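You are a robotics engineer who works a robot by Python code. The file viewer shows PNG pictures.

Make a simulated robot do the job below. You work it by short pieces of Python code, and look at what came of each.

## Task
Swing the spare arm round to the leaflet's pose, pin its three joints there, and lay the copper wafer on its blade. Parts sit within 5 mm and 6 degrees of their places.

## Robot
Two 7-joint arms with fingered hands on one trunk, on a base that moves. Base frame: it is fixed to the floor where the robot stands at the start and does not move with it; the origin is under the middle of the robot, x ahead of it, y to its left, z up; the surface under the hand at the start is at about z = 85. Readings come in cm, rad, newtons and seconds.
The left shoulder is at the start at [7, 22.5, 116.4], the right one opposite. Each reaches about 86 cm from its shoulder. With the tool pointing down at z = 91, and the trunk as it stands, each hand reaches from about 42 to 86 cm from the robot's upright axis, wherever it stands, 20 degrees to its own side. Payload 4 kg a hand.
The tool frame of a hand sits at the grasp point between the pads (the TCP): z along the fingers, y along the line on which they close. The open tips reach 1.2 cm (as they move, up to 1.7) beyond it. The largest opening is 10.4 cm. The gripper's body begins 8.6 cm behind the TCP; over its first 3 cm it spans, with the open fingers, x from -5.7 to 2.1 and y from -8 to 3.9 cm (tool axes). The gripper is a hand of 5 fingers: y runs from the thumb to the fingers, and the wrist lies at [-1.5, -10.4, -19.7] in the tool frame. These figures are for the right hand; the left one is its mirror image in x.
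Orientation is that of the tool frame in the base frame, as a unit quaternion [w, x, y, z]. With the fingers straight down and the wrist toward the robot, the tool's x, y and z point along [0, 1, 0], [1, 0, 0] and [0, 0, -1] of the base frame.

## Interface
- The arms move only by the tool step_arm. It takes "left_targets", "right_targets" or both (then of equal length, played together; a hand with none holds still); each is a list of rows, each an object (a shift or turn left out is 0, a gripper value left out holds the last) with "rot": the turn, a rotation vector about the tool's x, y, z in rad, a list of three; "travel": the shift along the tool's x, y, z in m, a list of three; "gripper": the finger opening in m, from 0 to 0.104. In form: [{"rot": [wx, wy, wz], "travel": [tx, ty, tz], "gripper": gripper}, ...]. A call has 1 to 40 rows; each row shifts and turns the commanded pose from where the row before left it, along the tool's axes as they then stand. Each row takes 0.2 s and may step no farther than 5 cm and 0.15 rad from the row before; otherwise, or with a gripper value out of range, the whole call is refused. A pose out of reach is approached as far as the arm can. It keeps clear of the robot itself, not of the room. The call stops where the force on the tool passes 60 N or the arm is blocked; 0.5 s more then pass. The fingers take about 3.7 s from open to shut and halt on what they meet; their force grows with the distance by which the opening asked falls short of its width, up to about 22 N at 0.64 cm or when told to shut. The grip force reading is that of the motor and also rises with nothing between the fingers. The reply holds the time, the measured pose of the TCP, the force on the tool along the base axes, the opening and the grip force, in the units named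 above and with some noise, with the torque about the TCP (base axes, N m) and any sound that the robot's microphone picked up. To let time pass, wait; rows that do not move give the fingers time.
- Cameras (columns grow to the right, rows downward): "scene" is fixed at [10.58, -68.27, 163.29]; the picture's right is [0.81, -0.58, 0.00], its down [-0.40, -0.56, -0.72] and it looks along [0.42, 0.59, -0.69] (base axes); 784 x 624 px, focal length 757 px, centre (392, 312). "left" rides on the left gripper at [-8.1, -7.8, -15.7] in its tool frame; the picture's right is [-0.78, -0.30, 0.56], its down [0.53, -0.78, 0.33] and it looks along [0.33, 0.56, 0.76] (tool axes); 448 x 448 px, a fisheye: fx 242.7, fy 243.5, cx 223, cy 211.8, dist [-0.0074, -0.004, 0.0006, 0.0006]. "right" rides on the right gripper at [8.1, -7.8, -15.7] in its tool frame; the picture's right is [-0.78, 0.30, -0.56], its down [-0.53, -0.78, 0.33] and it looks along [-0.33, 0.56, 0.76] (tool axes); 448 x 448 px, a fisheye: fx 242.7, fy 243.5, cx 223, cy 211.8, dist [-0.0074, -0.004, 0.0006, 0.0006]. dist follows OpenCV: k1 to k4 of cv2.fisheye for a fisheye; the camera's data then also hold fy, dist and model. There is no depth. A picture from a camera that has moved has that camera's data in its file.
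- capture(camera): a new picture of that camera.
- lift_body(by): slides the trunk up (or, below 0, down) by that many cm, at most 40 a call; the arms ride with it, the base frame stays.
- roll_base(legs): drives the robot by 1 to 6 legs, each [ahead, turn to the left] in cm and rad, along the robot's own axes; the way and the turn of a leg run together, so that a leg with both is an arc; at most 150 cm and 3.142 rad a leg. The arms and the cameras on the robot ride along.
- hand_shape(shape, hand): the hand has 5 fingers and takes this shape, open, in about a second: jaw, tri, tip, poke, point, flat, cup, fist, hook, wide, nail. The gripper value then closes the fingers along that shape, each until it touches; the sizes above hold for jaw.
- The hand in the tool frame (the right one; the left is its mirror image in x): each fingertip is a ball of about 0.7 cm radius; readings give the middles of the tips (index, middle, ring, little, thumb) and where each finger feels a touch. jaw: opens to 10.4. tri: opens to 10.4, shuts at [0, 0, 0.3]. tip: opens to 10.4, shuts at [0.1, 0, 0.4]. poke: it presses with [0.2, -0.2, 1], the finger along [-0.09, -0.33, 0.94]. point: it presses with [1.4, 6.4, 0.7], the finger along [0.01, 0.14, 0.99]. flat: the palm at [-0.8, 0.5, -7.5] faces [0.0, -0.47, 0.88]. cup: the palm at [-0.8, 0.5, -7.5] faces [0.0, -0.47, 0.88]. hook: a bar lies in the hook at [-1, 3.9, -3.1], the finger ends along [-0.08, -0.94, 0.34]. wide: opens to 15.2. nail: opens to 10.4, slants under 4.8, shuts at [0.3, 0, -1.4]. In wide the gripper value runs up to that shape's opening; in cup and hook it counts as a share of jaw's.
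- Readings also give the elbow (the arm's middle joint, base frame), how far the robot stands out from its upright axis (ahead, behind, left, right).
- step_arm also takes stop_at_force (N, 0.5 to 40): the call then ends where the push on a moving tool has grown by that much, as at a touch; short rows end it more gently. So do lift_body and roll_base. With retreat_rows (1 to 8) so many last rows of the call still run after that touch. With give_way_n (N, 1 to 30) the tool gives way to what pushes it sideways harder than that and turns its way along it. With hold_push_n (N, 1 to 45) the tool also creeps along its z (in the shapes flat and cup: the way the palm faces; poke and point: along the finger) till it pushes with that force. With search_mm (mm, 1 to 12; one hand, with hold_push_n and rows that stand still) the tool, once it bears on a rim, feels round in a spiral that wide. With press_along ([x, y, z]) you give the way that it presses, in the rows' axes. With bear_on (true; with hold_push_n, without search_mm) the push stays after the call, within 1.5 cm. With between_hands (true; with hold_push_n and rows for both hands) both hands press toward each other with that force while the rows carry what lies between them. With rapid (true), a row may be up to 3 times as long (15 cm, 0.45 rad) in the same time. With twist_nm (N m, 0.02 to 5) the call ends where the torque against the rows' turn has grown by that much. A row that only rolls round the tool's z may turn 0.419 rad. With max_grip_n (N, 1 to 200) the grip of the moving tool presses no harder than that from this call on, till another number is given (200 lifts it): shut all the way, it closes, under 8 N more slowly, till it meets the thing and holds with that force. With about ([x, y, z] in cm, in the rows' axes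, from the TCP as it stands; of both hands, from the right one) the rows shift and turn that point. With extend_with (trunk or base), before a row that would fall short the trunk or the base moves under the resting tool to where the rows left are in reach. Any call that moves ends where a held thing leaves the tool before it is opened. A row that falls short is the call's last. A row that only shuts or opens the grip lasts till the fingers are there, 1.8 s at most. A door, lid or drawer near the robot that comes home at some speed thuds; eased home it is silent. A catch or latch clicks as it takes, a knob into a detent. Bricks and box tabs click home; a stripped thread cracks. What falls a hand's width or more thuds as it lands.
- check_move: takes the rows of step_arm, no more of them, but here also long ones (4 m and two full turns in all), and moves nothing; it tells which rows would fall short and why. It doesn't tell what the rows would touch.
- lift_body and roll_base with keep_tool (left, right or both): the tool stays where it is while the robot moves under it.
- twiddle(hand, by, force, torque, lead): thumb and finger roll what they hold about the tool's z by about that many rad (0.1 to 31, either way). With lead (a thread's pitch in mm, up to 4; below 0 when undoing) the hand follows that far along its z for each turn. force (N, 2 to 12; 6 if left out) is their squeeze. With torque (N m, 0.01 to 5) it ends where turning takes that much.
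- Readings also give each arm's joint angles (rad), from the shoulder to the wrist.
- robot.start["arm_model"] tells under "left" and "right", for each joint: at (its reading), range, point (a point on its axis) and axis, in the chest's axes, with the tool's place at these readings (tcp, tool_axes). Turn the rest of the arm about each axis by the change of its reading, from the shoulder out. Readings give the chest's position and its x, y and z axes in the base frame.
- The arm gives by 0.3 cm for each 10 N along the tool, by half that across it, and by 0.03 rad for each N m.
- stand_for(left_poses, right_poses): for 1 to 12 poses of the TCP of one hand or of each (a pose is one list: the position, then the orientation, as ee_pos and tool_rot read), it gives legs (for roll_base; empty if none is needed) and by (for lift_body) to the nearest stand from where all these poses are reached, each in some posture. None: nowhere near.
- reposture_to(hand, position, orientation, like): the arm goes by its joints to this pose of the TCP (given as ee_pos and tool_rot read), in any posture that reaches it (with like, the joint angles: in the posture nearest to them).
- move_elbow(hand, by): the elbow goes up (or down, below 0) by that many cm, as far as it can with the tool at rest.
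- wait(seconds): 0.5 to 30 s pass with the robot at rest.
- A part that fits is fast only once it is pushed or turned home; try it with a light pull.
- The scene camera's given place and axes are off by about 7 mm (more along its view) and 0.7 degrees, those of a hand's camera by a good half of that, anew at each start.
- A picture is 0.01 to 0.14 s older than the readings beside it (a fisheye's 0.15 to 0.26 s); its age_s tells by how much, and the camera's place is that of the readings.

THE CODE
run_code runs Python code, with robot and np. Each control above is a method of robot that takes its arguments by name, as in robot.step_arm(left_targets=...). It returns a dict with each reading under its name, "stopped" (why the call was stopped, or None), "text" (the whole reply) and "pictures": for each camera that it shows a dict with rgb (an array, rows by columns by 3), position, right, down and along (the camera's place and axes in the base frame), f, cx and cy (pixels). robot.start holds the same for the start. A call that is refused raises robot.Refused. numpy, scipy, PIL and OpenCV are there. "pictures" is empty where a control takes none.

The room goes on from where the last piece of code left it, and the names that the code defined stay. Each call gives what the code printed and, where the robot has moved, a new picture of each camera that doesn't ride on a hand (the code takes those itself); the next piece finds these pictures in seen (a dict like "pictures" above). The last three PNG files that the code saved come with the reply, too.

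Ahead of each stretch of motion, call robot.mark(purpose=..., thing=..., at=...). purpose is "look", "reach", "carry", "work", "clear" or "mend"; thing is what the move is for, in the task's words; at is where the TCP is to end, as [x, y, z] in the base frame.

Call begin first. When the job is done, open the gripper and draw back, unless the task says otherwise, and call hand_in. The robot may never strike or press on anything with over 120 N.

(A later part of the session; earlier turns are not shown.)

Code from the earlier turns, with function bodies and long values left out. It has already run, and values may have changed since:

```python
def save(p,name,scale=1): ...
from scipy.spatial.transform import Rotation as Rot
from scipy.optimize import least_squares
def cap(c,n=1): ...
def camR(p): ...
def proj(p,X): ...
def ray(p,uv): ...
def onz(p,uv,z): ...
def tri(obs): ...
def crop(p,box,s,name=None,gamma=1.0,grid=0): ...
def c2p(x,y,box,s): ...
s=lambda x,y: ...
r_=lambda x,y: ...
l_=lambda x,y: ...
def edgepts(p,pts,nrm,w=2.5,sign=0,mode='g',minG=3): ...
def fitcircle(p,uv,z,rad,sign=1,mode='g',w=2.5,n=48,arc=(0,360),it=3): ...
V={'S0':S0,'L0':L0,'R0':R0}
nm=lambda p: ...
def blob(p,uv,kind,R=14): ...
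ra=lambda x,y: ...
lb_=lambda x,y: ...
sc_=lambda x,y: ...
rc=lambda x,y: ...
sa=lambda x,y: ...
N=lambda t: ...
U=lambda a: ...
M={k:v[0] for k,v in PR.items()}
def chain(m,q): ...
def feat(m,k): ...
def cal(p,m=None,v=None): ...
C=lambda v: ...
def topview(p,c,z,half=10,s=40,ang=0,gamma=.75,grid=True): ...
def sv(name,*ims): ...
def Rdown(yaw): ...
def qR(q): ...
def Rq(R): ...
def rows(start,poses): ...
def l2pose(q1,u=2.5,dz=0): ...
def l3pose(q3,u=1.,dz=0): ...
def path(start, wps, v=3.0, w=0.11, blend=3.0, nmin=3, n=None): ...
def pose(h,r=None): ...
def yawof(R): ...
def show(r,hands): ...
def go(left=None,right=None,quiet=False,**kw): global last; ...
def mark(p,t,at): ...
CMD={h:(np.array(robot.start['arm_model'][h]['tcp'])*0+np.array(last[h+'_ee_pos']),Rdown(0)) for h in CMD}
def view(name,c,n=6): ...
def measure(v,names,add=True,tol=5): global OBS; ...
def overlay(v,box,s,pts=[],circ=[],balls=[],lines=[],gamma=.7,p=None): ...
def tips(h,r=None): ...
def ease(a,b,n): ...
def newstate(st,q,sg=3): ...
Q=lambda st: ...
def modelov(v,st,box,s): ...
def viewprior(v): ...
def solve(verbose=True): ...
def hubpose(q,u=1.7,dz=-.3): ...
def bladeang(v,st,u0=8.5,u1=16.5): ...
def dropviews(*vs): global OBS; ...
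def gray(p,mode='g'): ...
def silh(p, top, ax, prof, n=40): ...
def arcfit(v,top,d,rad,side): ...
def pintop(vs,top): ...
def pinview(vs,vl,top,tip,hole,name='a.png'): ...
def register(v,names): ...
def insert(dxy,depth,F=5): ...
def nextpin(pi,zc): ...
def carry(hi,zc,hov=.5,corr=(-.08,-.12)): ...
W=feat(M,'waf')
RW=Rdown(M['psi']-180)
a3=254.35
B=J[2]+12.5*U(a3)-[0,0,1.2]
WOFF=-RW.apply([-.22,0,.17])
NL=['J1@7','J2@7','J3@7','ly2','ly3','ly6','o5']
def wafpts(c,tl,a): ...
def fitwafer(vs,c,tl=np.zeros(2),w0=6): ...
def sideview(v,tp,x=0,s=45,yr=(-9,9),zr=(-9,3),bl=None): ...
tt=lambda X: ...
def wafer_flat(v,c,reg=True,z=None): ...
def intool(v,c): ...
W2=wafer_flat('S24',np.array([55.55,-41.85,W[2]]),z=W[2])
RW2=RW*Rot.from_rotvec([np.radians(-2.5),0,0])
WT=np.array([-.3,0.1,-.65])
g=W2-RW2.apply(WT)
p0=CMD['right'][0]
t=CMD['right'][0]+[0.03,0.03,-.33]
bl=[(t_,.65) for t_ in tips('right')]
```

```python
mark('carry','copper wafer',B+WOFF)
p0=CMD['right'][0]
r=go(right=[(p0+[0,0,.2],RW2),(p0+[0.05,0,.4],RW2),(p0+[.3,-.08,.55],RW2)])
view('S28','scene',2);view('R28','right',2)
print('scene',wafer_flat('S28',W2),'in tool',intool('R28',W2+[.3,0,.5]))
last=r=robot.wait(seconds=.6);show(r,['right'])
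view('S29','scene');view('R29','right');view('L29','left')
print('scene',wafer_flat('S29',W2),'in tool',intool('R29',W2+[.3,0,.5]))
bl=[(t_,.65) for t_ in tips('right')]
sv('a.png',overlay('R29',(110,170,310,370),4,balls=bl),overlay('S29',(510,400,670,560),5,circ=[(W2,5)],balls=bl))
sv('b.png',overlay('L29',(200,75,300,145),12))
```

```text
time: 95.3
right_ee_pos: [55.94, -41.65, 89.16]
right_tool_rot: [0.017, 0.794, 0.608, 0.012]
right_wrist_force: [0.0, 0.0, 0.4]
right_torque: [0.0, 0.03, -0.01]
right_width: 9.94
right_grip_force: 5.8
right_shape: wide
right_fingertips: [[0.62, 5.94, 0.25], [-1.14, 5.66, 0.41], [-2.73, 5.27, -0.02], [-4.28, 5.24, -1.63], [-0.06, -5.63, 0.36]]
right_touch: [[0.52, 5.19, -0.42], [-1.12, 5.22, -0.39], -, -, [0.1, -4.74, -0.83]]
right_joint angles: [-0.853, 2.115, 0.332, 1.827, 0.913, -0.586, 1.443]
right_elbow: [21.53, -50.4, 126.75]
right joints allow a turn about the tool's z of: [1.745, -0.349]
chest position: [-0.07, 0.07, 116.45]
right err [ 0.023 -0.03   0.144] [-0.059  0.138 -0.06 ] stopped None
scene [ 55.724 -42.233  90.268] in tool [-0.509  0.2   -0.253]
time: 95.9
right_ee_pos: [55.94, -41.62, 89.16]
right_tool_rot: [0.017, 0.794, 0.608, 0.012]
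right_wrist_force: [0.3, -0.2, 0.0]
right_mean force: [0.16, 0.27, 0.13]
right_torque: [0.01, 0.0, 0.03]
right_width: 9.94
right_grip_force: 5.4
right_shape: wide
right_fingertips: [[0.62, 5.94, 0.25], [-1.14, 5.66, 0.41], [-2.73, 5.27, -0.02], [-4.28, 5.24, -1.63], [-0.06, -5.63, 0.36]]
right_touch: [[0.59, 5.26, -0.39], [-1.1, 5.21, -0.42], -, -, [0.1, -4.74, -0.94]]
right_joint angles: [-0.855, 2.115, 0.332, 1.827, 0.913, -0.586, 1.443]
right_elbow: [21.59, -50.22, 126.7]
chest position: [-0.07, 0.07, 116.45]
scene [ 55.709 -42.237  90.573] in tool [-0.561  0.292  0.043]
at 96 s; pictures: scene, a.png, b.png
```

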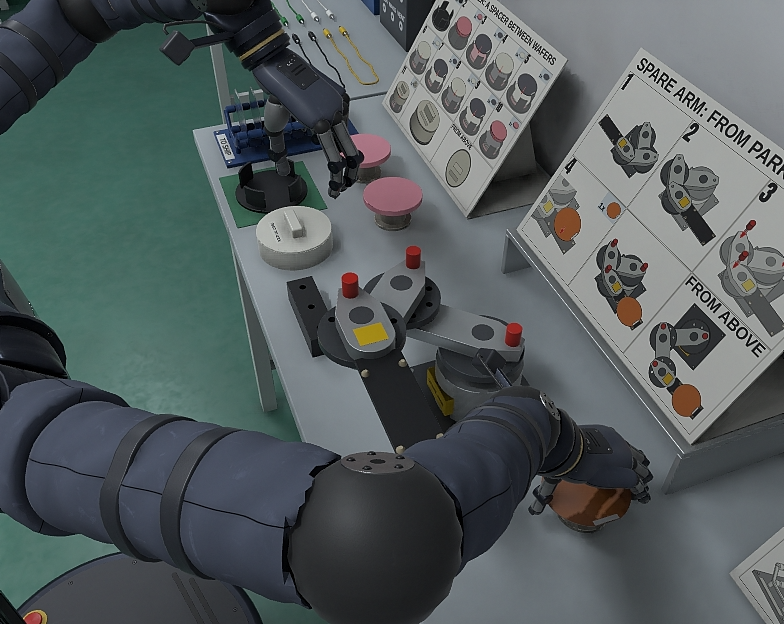

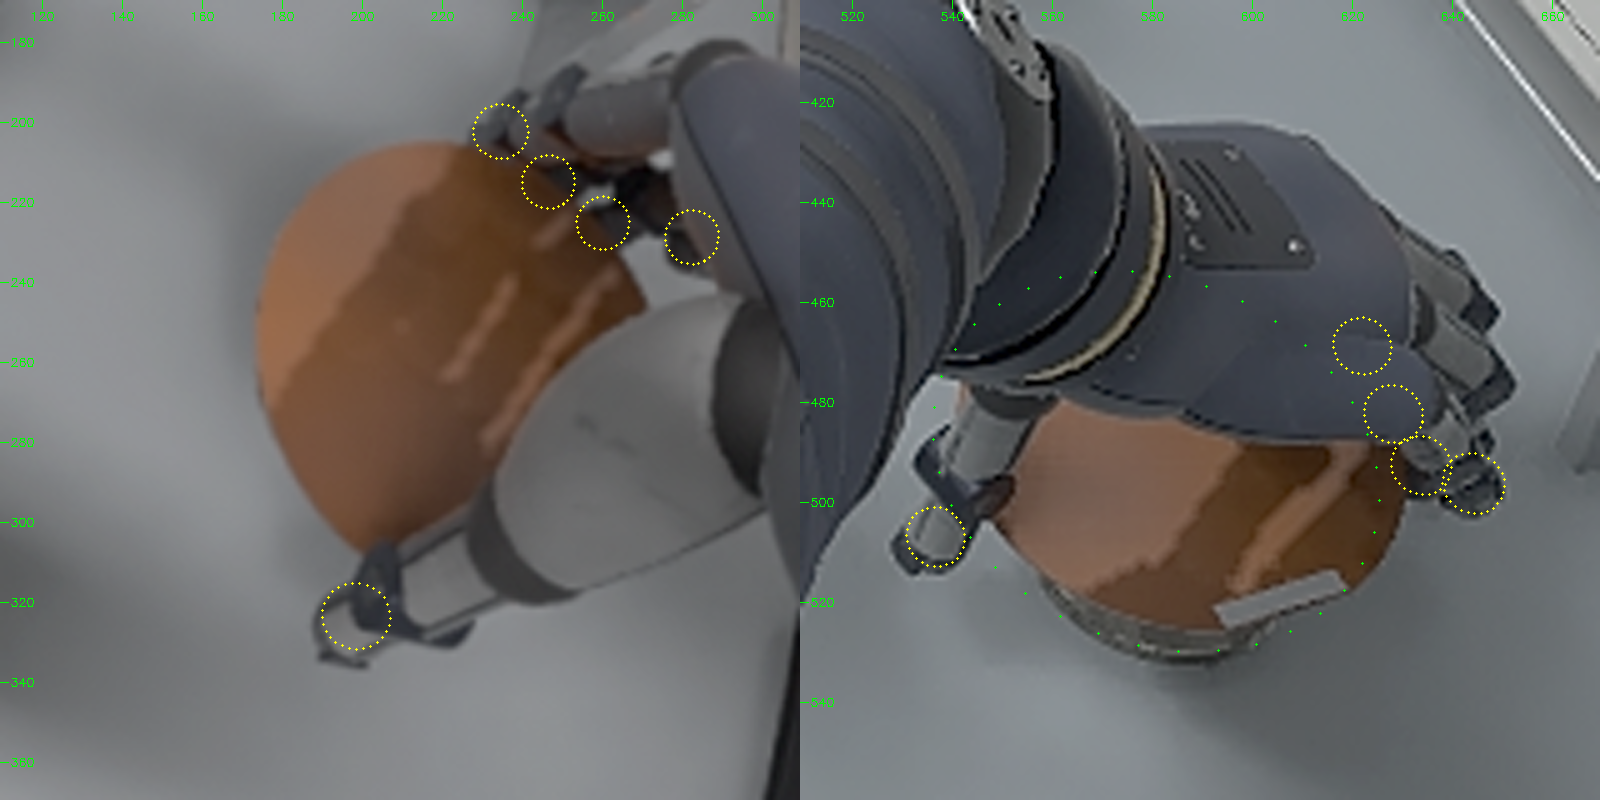

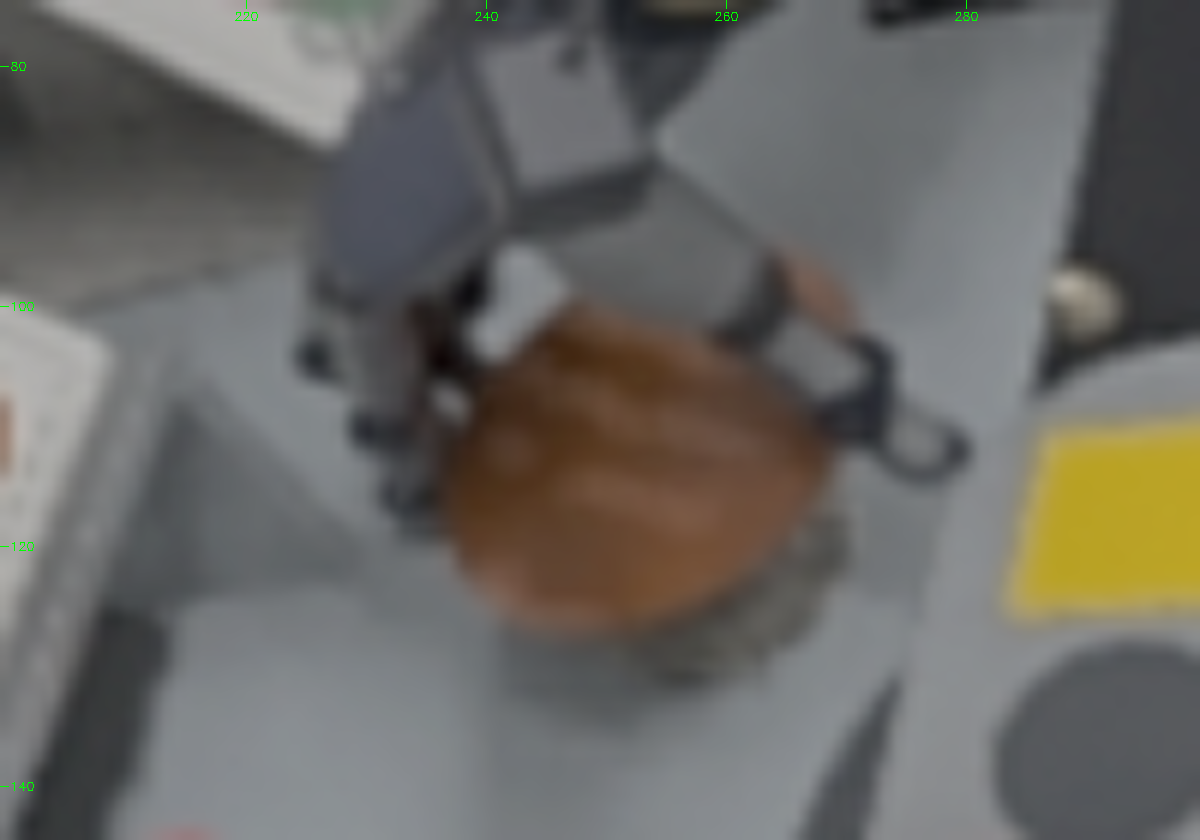

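```python
register('L29',NL)
for n_ in (25,27,28,29):
    register(f'R{n_}',['ly6','o5','scrFR','scrNR'])
    p,R=V[f'R{n_}']['tool'];c,tl=fitwafer([f'S{n_}',f'R{n_}']+(['L29'] if n_==29 else []),p+R.apply([-.45,.2,-.65]));print(n_,R.inv().apply(c-p),np.degrees(RW.inv().apply([*tl,0])))
P_=wafpts(c,tl,np.radians(np.arange(0,360,10.)))[0];bl=[(t_,.65) for t_ in tips('right')]
sv('a.png',overlay('R29',(110,170,310,370),4,pts=P_,balls=bl),overlay('S29',(510,400,670,560),5,pts=P_,balls=bl))
sv('b.png',overlay('L29',(200,75,300,145),12,pts=P_,balls=bl))
```

```text
J1@7 [-0.4 -0.9]; J2@7 [-0.3 -0.9]; J3@7 [-0.5 -0.8]; ly2 [-0.1 -0.6]; ly3 [-0.1 -0.4]; ly6 [-0.2 -0.6]; o5 [-0.2 -0.6]; 
reg [ 0.03   0.07  -0.046 -0.095  0.03  -0.001] 3.1
ly6 [-1.4  1.5]; o5 -; scrFR [-1.1  1.2]; scrNR [-0.5  0.9]; 
reg [ 0.102 -0.084 -0.055  0.077  0.069 -0.016] 3.9
wafer [ 55.542 -41.876  89.462] tilt [-0.277  0.41 ] med 0.09826303598766067 [29, 57]
25 [-0.262  0.183 -0.425] [ 0.324 -0.374  0.   ]
ly6 [1.1 1.2]; scrFR [0.3 1.6]; scrNR [0.3 3. ]; 
reg [-0.075 -0.154  0.072  0.049 -0.013  0.007] 4.5
wafer [ 55.701 -41.94   89.516] tilt [-0.31 -0.23] med 0.09556601575036135 [22, 37]
27 [-0.394  0.19  -1.   ] [-0.303 -0.24   0.   ]
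ly6 [ 1.  -0.7]; o5 -; scrFR [ 0.2 -0.7]; scrNR [-0.4 -0.5]; 
reg [-0.053  0.036  0.07  -0.012 -0.022 -0.064] 1.8
wafer [ 55.917 -42.147  89.684] tilt [-3.684  1.466] med 0.09890364397786337 [24, 37]
28 [-0.487  0.129 -0.518] [ 0.459 -3.939  0.   ]
ly6 [0.4 0.9]; o5 -; scrFR [-0.3  0.9]; scrNR [-0.8  1.6]; 
reg [-0.012 -0.088  0.064  0.071  0.022 -0.048] 2.8
wafer [ 56.034 -42.101  89.717] tilt [-4.09   2.207] med 0.10341370380317663 [24, 37, 48]
29 [-0.441  0.239 -0.546] [ 1.069 -4.523  0.   ]
at 96 s; pictures: a.png, b.png
```

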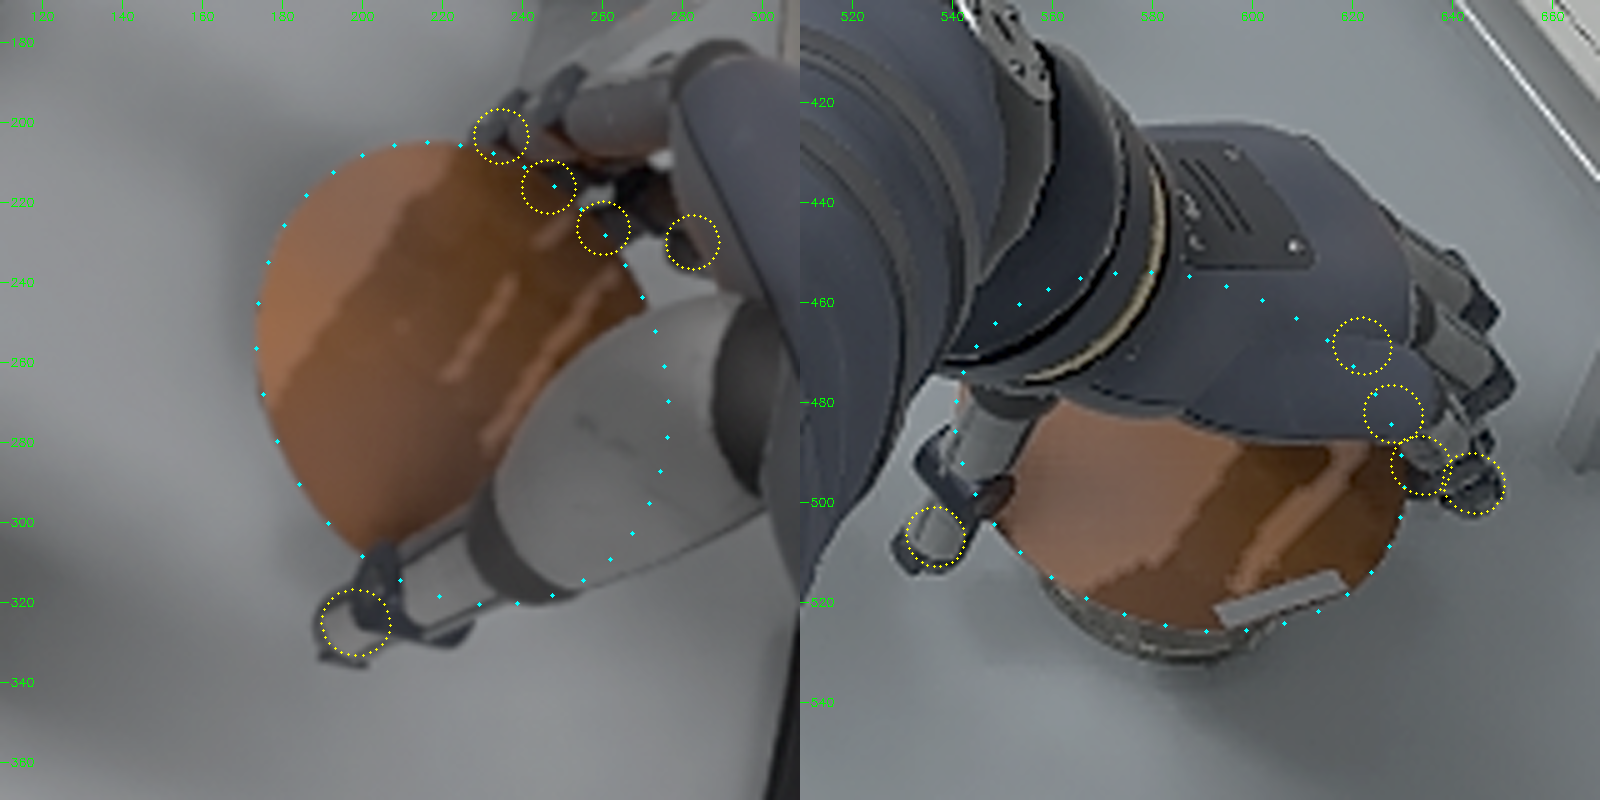

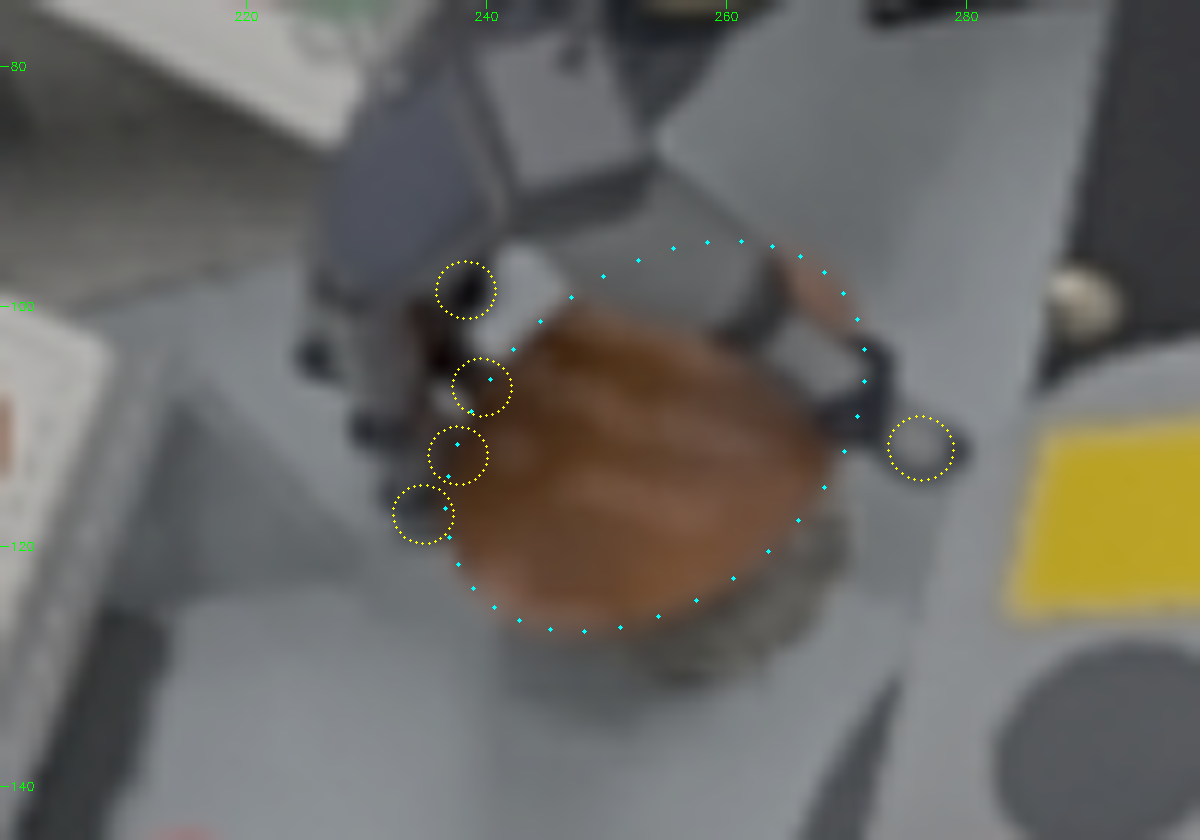

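```python
p0=CMD['right'][0]
r=go(right=[(p0+[.2,0,.25],RW2),(p0+[.55,0,.6],RW2)])
def wstate(n_,names=['ly6','o5','scrFR','scrNR'],use='SRL'):
    global c,tl,cT
    view(f'S{n_}','scene',4);view(f'R{n_}','right',4);view(f'L{n_}','left',4)
    register(f'L{n_}',NL);register(f'R{n_}',names)
    p,R=pose('right');c,tl=fitwafer([f'{k}{n_}' for k in use],p+R.apply(cT),tl);cT=R.inv().apply(c-p);print(n_,'in tool',cT,'tilt',np.degrees(RW.inv().apply([*tl,0])))
    P_=wafpts(c,tl,np.radians(np.arange(0,360,10.)))[0];bl=[(t_,.65) for t_ in tips('right')]
    u=proj(C(f'S{n_}'),c).astype(int);w=proj(C(f'L{n_}'),c).astype(int);w=np.maximum(w,[60,45])
    sv('a.png',overlay(f'R{n_}',(110,170,310,370),4,pts=P_,balls=bl),overlay(f'S{n_}',(u[0]-80,u[1]-80,u[0]+80,u[1]+80),5,pts=P_,balls=bl))
    sv('b.png',overlay(f'L{n_}',(w[0]-60,w[1]-45,w[0]+60,w[1]+45),10,pts=P_,balls=bl))
cT=np.array([-.44,.24,-.55]);wstate(30)
```

```text
time: 96.8
right_ee_pos: [56.31, -41.62, 89.77]
right_tool_rot: [0.016, 0.794, 0.608, 0.013]
right_wrist_force: [-0.3, -0.2, 0.7]
right_torque: [0.0, -0.01, 0.0]
right_width: 9.94
right_grip_force: 5.0
right_shape: wide
right_fingertips: [[0.69, 5.89, 0.36], [-1.14, 5.66, 0.41], [-2.73, 5.27, -0.02], [-4.28, 5.24, -1.63], [-0.06, -5.63, 0.36]]
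right_touch: [[0.48, 5.29, 0.09], [-1.0, 5.34, -0.39], -, -, [0.04, -4.65, -0.9]]
right_joint angles: [-0.845, 2.135, 0.33, 1.812, 0.955, -0.579, 1.421]
right_elbow: [21.9, -49.96, 126.85]
right joints allow a turn about the tool's z of: [1.571, -0.349]
chest position: [-0.07, 0.08, 116.45]
right err [-0.157  0.     0.154] [ 0.102  0.117 -0.057] stopped None
J1@7 [-0.4 -0.9]; J2@7 [-0.4 -1. ]; J3@7 [-0.5 -0.8]; ly2 [-0.1 -0.6]; ly3 [-0.1 -0.4]; ly6 [-0.3 -0.6]; o5 [-0.2 -0.7]; 
reg [ 0.028  0.078 -0.045 -0.094  0.039  0.006] 3.3
ly6 [-0.   1.4]; o5 -; scrFR [-0.1  1.8]; scrNR [-0.1  2.3]; 
reg [-0.    -0.136  0.029  0.067  0.014  0.029] 3.1
wafer [ 56.603 -42.121  90.391] tilt [-19.94    7.943] med 0.08301786655087126 [19, 38, 41]
30 in tool [-0.406  0.439 -0.604] tilt [  2.491 -21.319   0.   ]
at 97 s; pictures: scene, a.png, b.png
```

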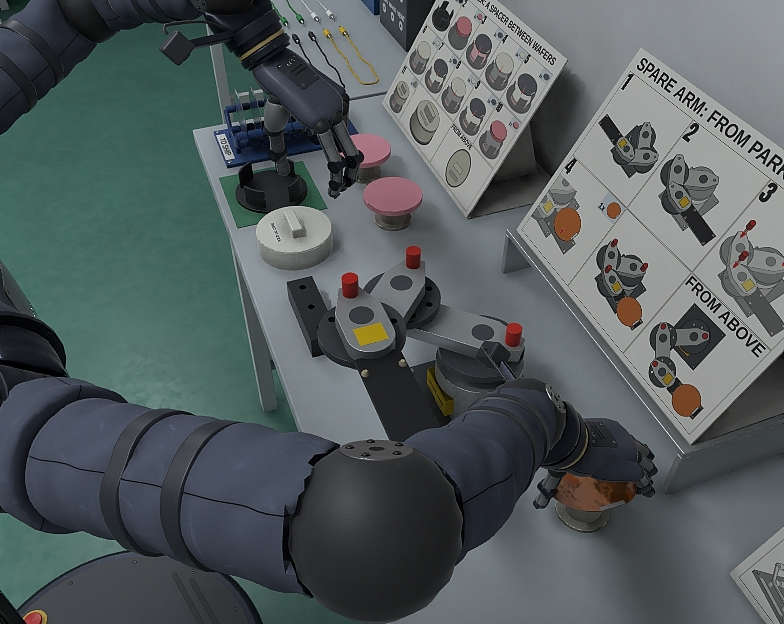

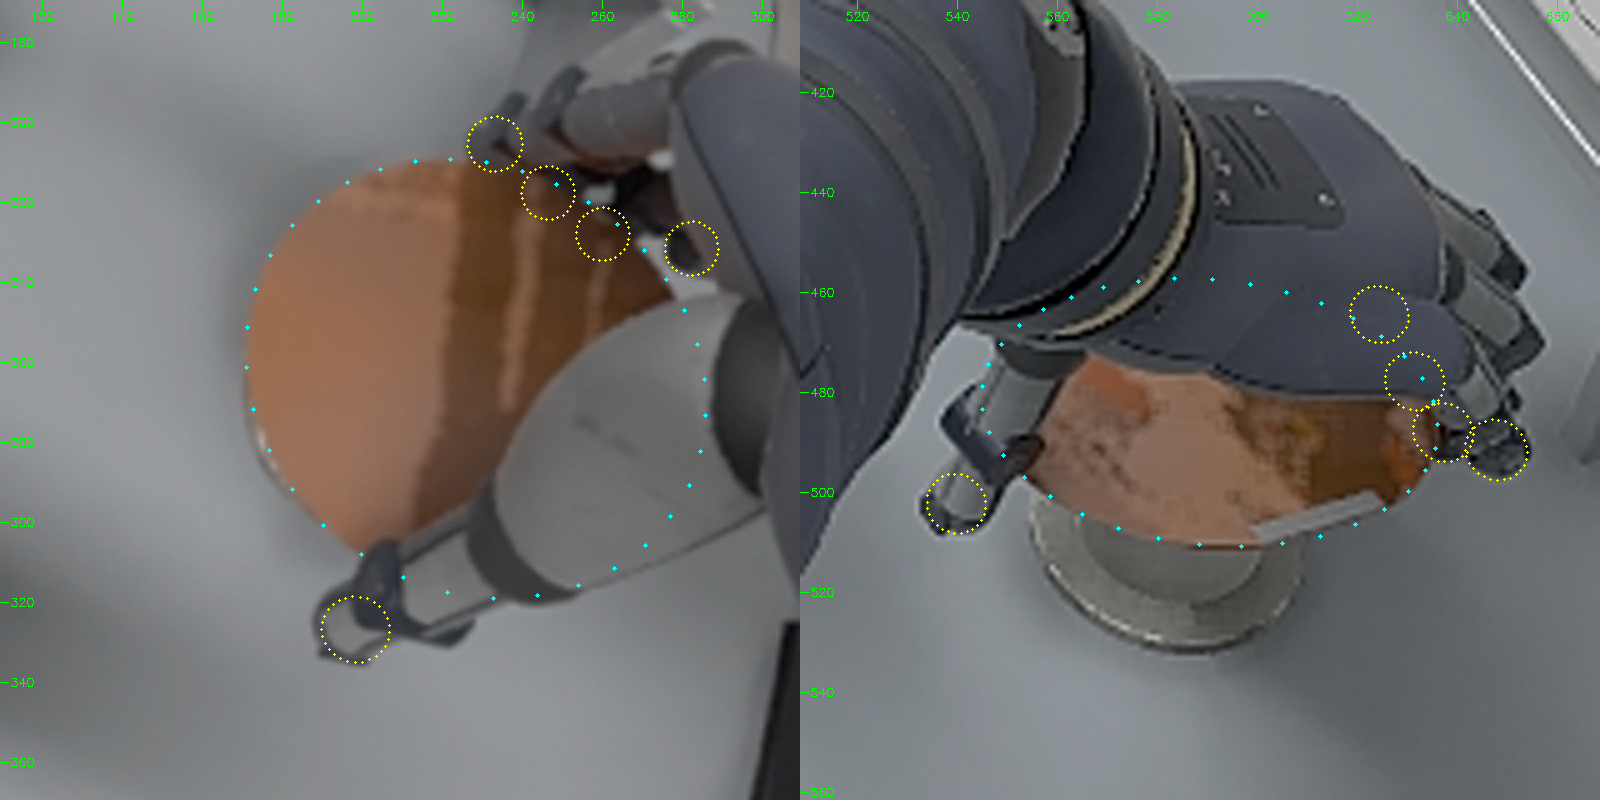

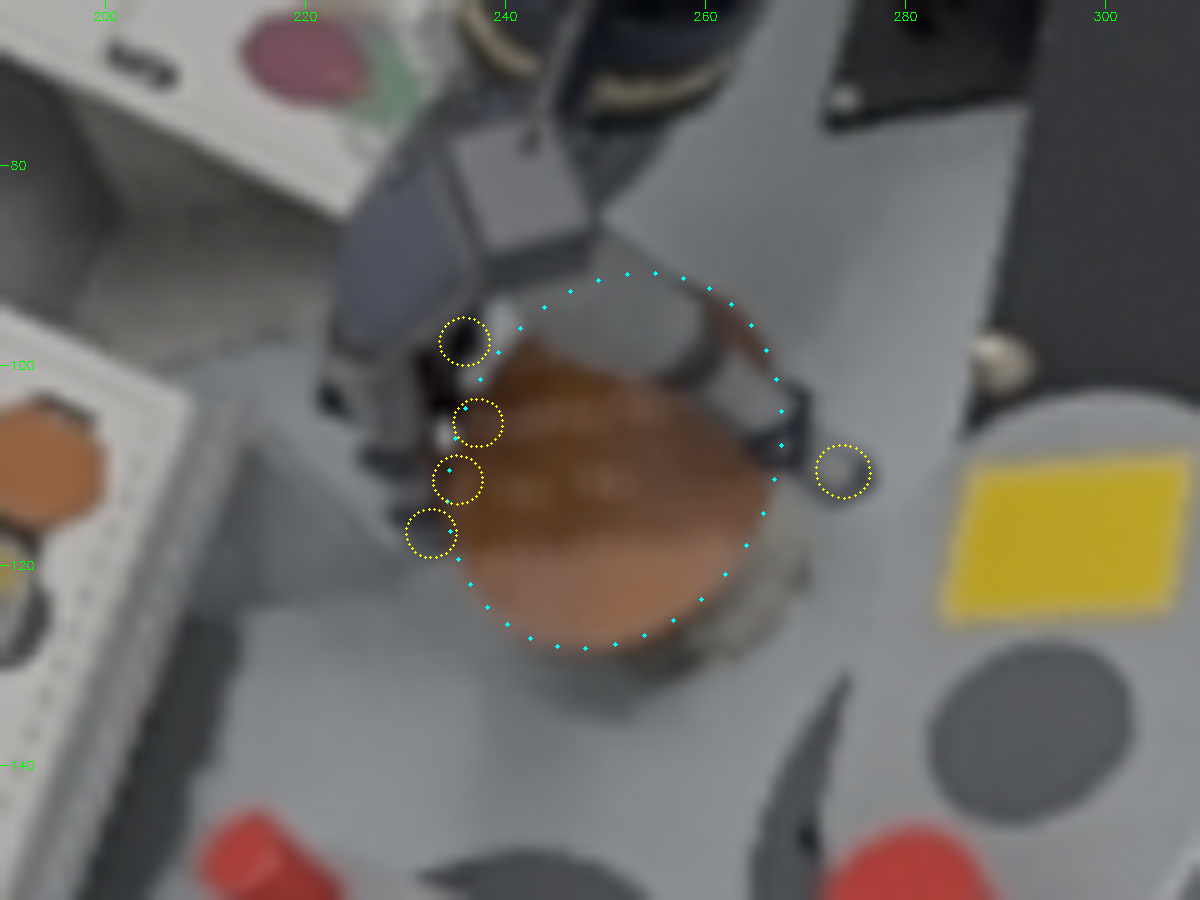

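```python
p0=CMD['right'][0]
mark('mend','copper wafer',p0-[0,0,.95])
r=go(right=[(p0-[0,0,d],RW2) for d in (.3,.65,.95)],stop_at_force=4)
tl=tl*.15;wstate(31)
RW3=RW*Rot.from_rotvec(np.radians([-9,4,0]));print('thumb dz',RW3.apply([0,-5,0])[2],'ring side dz',RW3.apply([-2,0,0])[2])
WT=np.array([-1.4,.2,-.95])
for Rr,X in((RW3,W),):
    g=X-Rr.apply(WT);gb=B-Rr.apply(WT)
    print(g,gb,robot.check_move(right_targets=rows(CMD['right'],[(g,Rr),(g+[0,0,18],Rr),(gb+[0,0,3],Rr),(gb,Rr)]))['text'])
    print('wrist',g+Rr.apply([-1.5,-10.4,-19.7]),'cam',g+Rr.apply([8.1,-7.8,-15.7]),'blade corner',B+5.75*U(a3)+2.6*U(a3+90),B+2.6*U(a3+90))
save(V['L31'],'c.png',2)
```

```text
time: 97.9
right_ee_pos: [56.39, -41.58, 88.85]
right_tool_rot: [0.017, 0.793, 0.608, 0.014]
right_wrist_force: [0.7, 1.0, 3.8]
right_torque: [0.06, -0.04, 0.02]
right_width: 9.84
right_grip_force: 5.1
right_shape: wide
right_fingertips: [[0.59, 5.81, 0.32], [-1.1, 5.44, 0.57], [-2.74, 5.25, 0.04], [-4.36, 5.02, -1.63], [0.19, -5.55, 0.32]]
right_touch: [[0.44, 5.1, -0.3], [-0.9, 5.17, -0.24], [-2.52, 4.8, -0.41], -, [0.1, -4.7, -0.98]]
right_joint angles: [-0.878, 2.129, 0.344, 1.805, 0.916, -0.572, 1.447]
right_elbow: [22.35, -49.92, 126.39]
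right joints allow a turn about the tool's z of: [1.571, -1.745]
chest position: [-0.11, 0.1, 116.46]
right err [-0.077  0.04   0.184] [ 0.079 -0.046  0.014] stopped None
J1@7 [-0.4 -0.9]; J2@7 [-0.3 -0.9]; J3@7 [-0.4 -0.8]; ly2 [-0.1 -0.6]; ly3 [-0.1 -0.5]; ly6 [-0.3 -0.6]; o5 [-0.2 -0.7]; 
reg [ 0.02   0.066 -0.044 -0.102  0.042  0.001] 3.2
ly6 [2.3 0.4]; o5 -; scrFR [1.8 0.2]; scrNR [1.3 1.2]; 
reg [-0.175 -0.039  0.03   0.017 -0.059 -0.025] 4.1
wafer [ 56.524 -42.232  89.583] tilt [-0.496  1.597] med 0.09563166611946079 [23, 36, 46]
31 in tool [-0.594  0.33  -0.72 ] tilt [ 1.413 -0.893  0.   ]
thumb dz -0.7815360639400964 ring side dz -0.13893974470046158
[ 56.942 -40.659  88.586] [ 39.323 -28.218 103.576] right hand would fall short: row 3, 4 (row 3: joint 4 at its end (1 is at the shoulder); short by 3.3 cm and 0.0 rad; the last pose is in reach with the trunk moved by -10.0 cm; with extend_with the robot looks for a place from which the rows are in reach)
right fingertips at the last pose, as now bent (base frame): [[44.9, -29.2, 104.3], [44.2, -30.7, 103.9], [43.5, -32.3, 104.3], [42.7, -33.8, 105.7], [34.0, -26.7, 102.5]]
wrist [ 43.328 -39.904 106.266] cam [ 48.917 -31.218 103.398] blade corner [ 39.951 -35.884 104.446] [ 41.502 -30.347 104.446]
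at 98 s; pictures: scene, a.png, b.png, c.png
```

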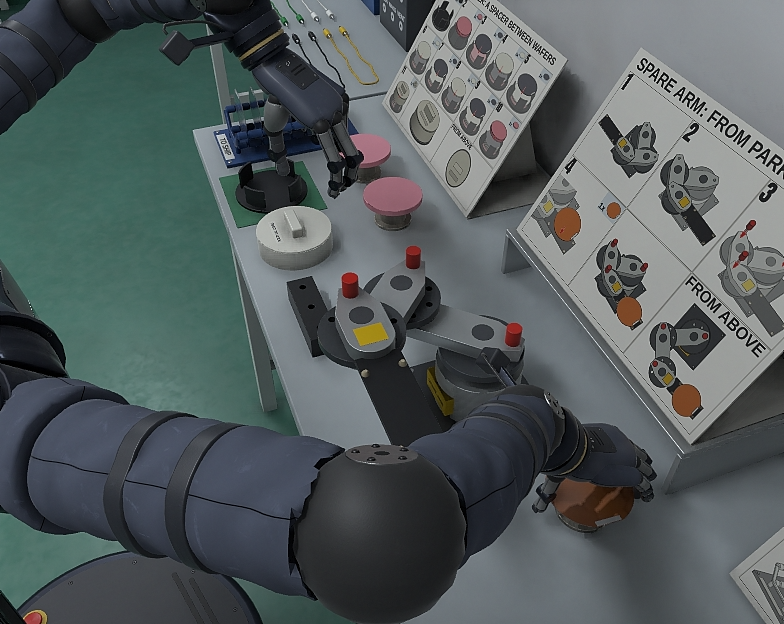

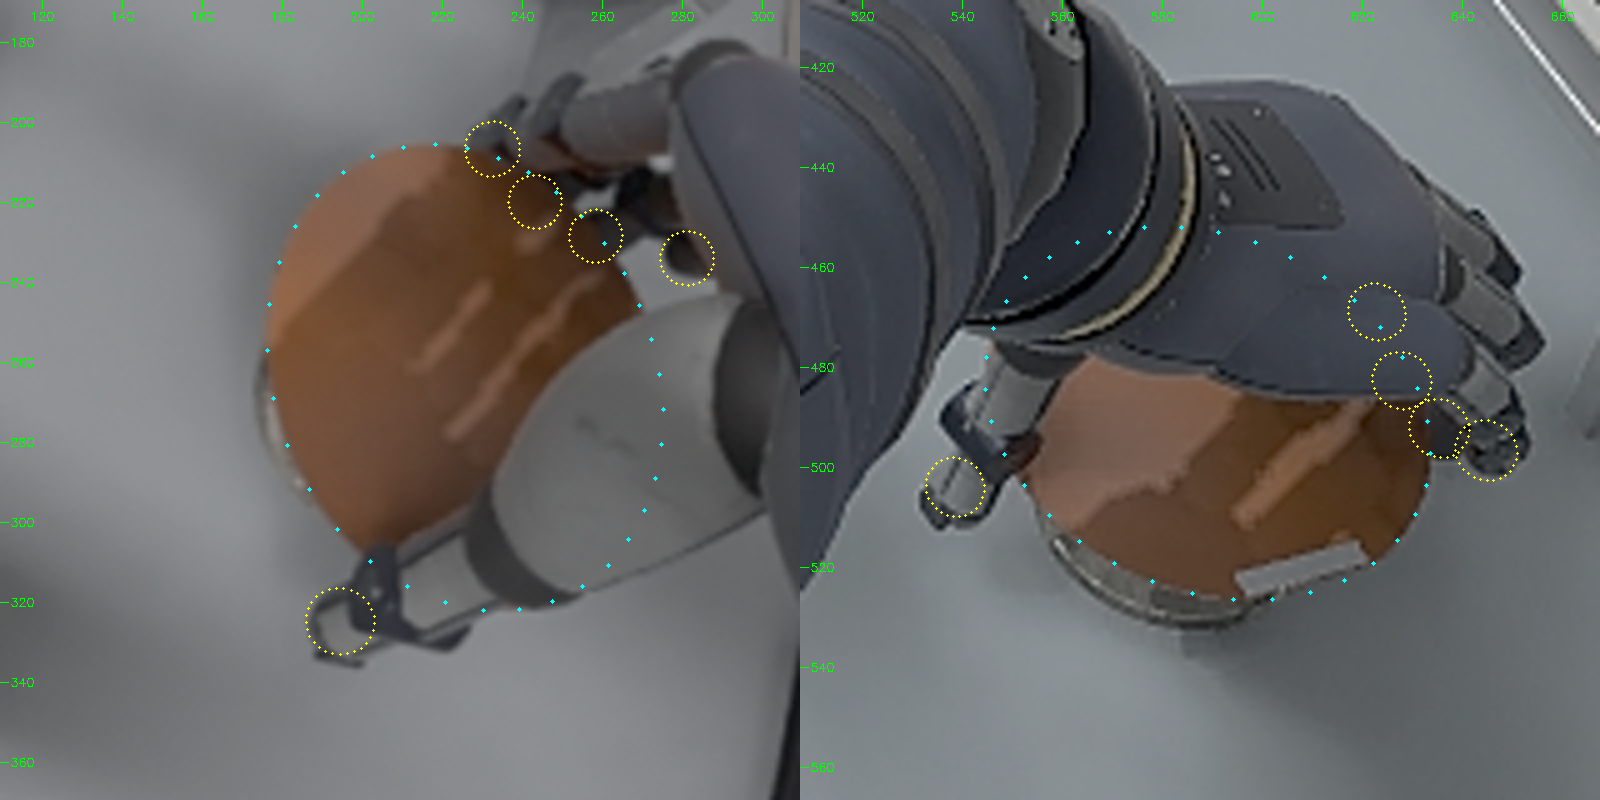

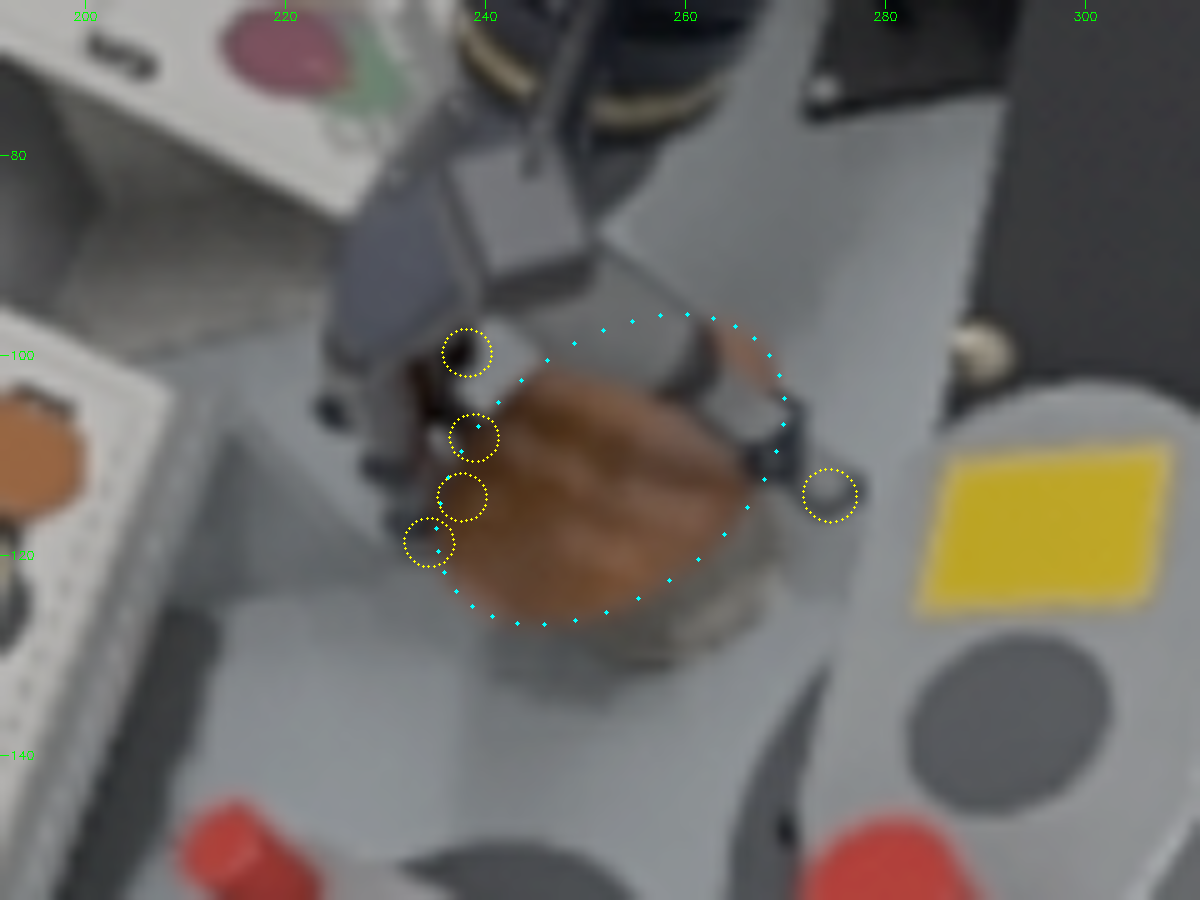

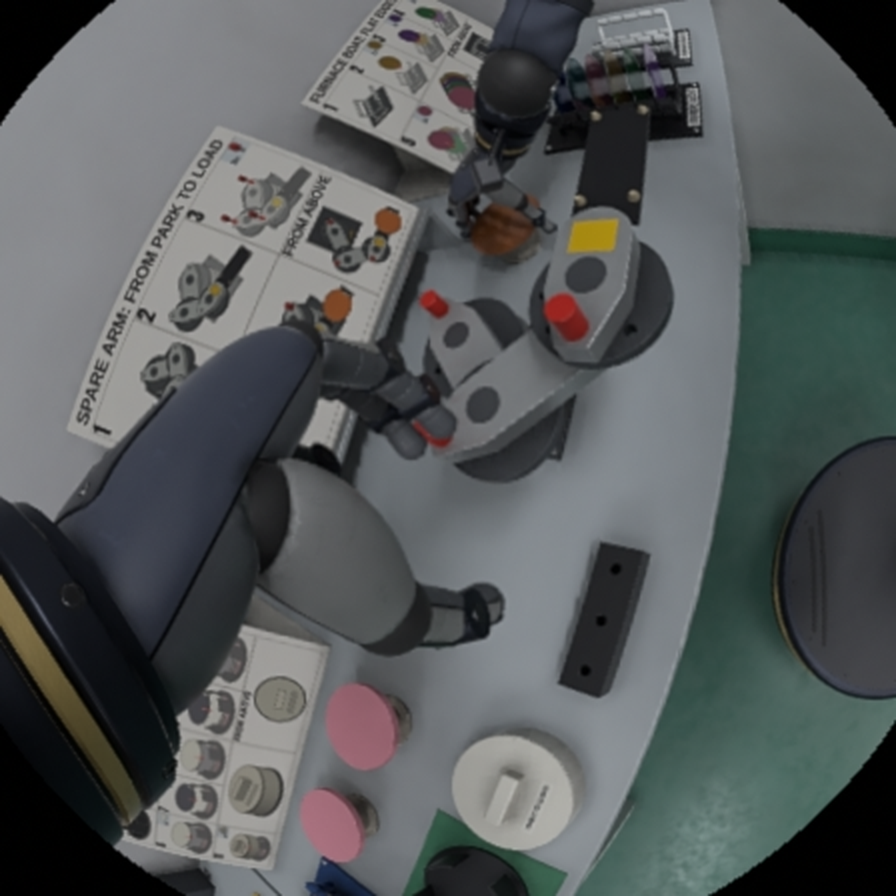

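```python
W3=np.r_[c[:2],W[2]];corner=B+5.75*U(a3)+2.6*U(a3+90)
for yaw,th,ro in [(-15,2.5,0),(-5,4.5,2),(0,5,2),(5,5,3),(5,7,3)]:
    Rr=Rdown(yaw)*Rot.from_rotvec(np.radians([-th,ro,0]));WT=np.array([-1.3,.25,-.7]);g=W3-Rr.apply(WT);gb=B-Rr.apply(WT)
    print(yaw,th,ro,'wrist-corner',round(np.linalg.norm(g+Rr.apply([-1.5,-10.4,-19.7])-corner),1),robot.check_move(right_targets=rows(CMD['right'],[(g,Rr),(g+[0,0,19],Rr),(gb+[0,0,4],Rr),(gb,Rr)]))['text'].split('\n')[0])
```

```text
-15 2.5 0 wrist-corner 7.4 right hand would fall short: row 4 (row 4: joint 4 at its end (1 is at the shoulder); short by 3.7 cm and 0.0 rad; the last pose is in reach with the trunk moved by -5.0 cm; with extend_with the robot looks for a place from which the rows are in reach)
-5 4.5 2 wrist-corner 8.2 right hand would fall short: row 3, 4 (row 3: joint 4 at its end (1 is at the shoulder); short by 0.5 cm and 0.0 rad; the last pose is in reach with the trunk moved by -5.0 cm; with extend_with the robot looks for a place from which the rows are in reach)
0 5 2 wrist-corner 8.9 right hand would fall short: row 4 (row 4: joint 4 at its end (1 is at the shoulder); short by 4.1 cm and 0.0 rad; the last pose is in reach with the trunk moved by -5.0 cm; with extend_with the robot looks for a place from which the rows are in reach)
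5 5 3 wrist-corner 10.1 right hand would fall short: row 4 (row 4: joint 4 at its end (1 is at the shoulder); short by 2.7 cm and 0.0 rad; the last pose is in reach with the trunk moved by -5.0 cm; with extend_with the robot looks for a place from which the rows are in reach)
5 7 3 wrist-corner 9.8 right hand would fall short: row 4 (row 4: joint 4 at its end (1 is at the shoulder); short by 4.1 cm and 0.0 rad; the last pose is in reach with the trunk moved by -5.0 cm; with extend_with the robot looks for a place from which the rows are in reach)
at 98 s; pictures: scene
```

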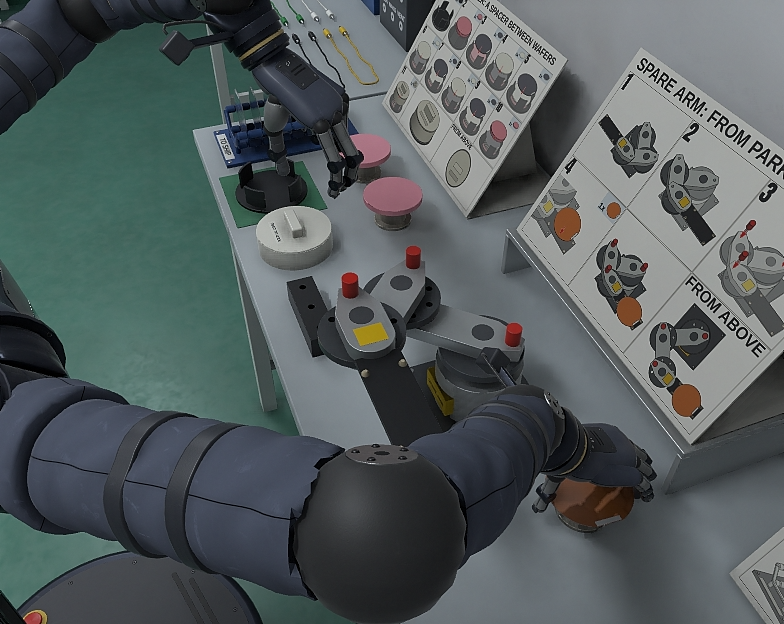

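```python
sc_,e=tri([(C('S0'),np.array([682.5,457.])),(C('R4'),np.array([183.5,189.])),(C('L12'),np.array([277,111.]))]);print('shelf corner',sc_,e)
assert sc_[0]>65.3
RW3=Rdown(-2)*Rot.from_rotvec(np.radians([-5,2,0]));WT=np.array([-1.25,.25,-.72]);g=W3-RW3.apply(WT)-[0,0,.1]
p0=CMD['right'][0]
mark('mend','copper wafer',g)
r=go(right=[(p0+[0,0,.1],RW2),(p0+[0,0,.1],RW2,11.8)]+path((p0+[0,0,.1],RW2),[(g,RW3)],v=.5,w=.07),quiet=True);print(r['right_wrist_force'],r.get('right_touch'))
last=r=robot.lift_body(by=-7,keep_tool='both');show(r,['right']);print(pose('right')[0]-g,pose('left')[0])
cT=WT.copy();tl=np.zeros(2);wstate(32)
```

```text
shelf corner [ 66.298 -46.734  92.888] [array([ 1.6, -1.4]), array([-0.5,  1.4]), array([0.2, 0.3])]
right err [ 0.03  -0.098 -0.011] [-0.138  0.006  0.209] stopped None
[0.3, 0.1, 0.2] None
time: 102.9
right_ee_pos: [56.39, -41.04, 88.68]
right_tool_rot: [0.019, 0.718, 0.695, 0.042]
right_wrist_force: [-0.7, -0.2, -1.0]
right_torque: [0.01, 0.0, 0.05]
right_width: 11.88
right_grip_force: 0.1
right_shape: wide
right_fingertips: [[0.63, 6.53, -0.06], [-1.07, 6.6, -0.02], [-2.66, 6.65, -0.38], [-4.34, 6.38, -2.38], [0.11, -6.59, -0.15]]
right_joint angles: [-0.562, 2.271, 0.023, 1.826, 1.278, -0.239, 1.072]
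right_elbow: [19.88, -47.75, 126.51]
chest position: [-0.06, -0.03, 109.37]
[ 0.01  -0.088  0.019] [ 45.85  -2.01 114.17]
J1@7 [ 0.3 -0.2]; J2@7 [ 0.3 -0.1]; J3@7 [0.5 0. ]; ly2 [ 0.4 -0.1]; ly3 [ 0.3 -0. ]; ly6 [ 0.3 -0.2]; o5 [ 0.3 -0.1]; 
reg [-0.036 -0.007 -0.003 -0.033 -0.022 -0.04 ] 1.7
ly6 [0.7 1.1]; o5 [0.6 1.1]; scrFR [0.1 1. ]; scrNR [0.2 1.9]; 
reg [-0.046 -0.105  0.02   0.069 -0.003 -0.02 ] 3.5
wafer [ 56.544 -42.266  89.514] tilt [-0.093  0.38 ] med 0.1163530272276877 [28, 51, 64]
32 in tool [-1.192  0.267 -0.855] tilt [ 0.343 -0.189  0.   ]
at 103 s; pictures: scene, a.png, b.png
```

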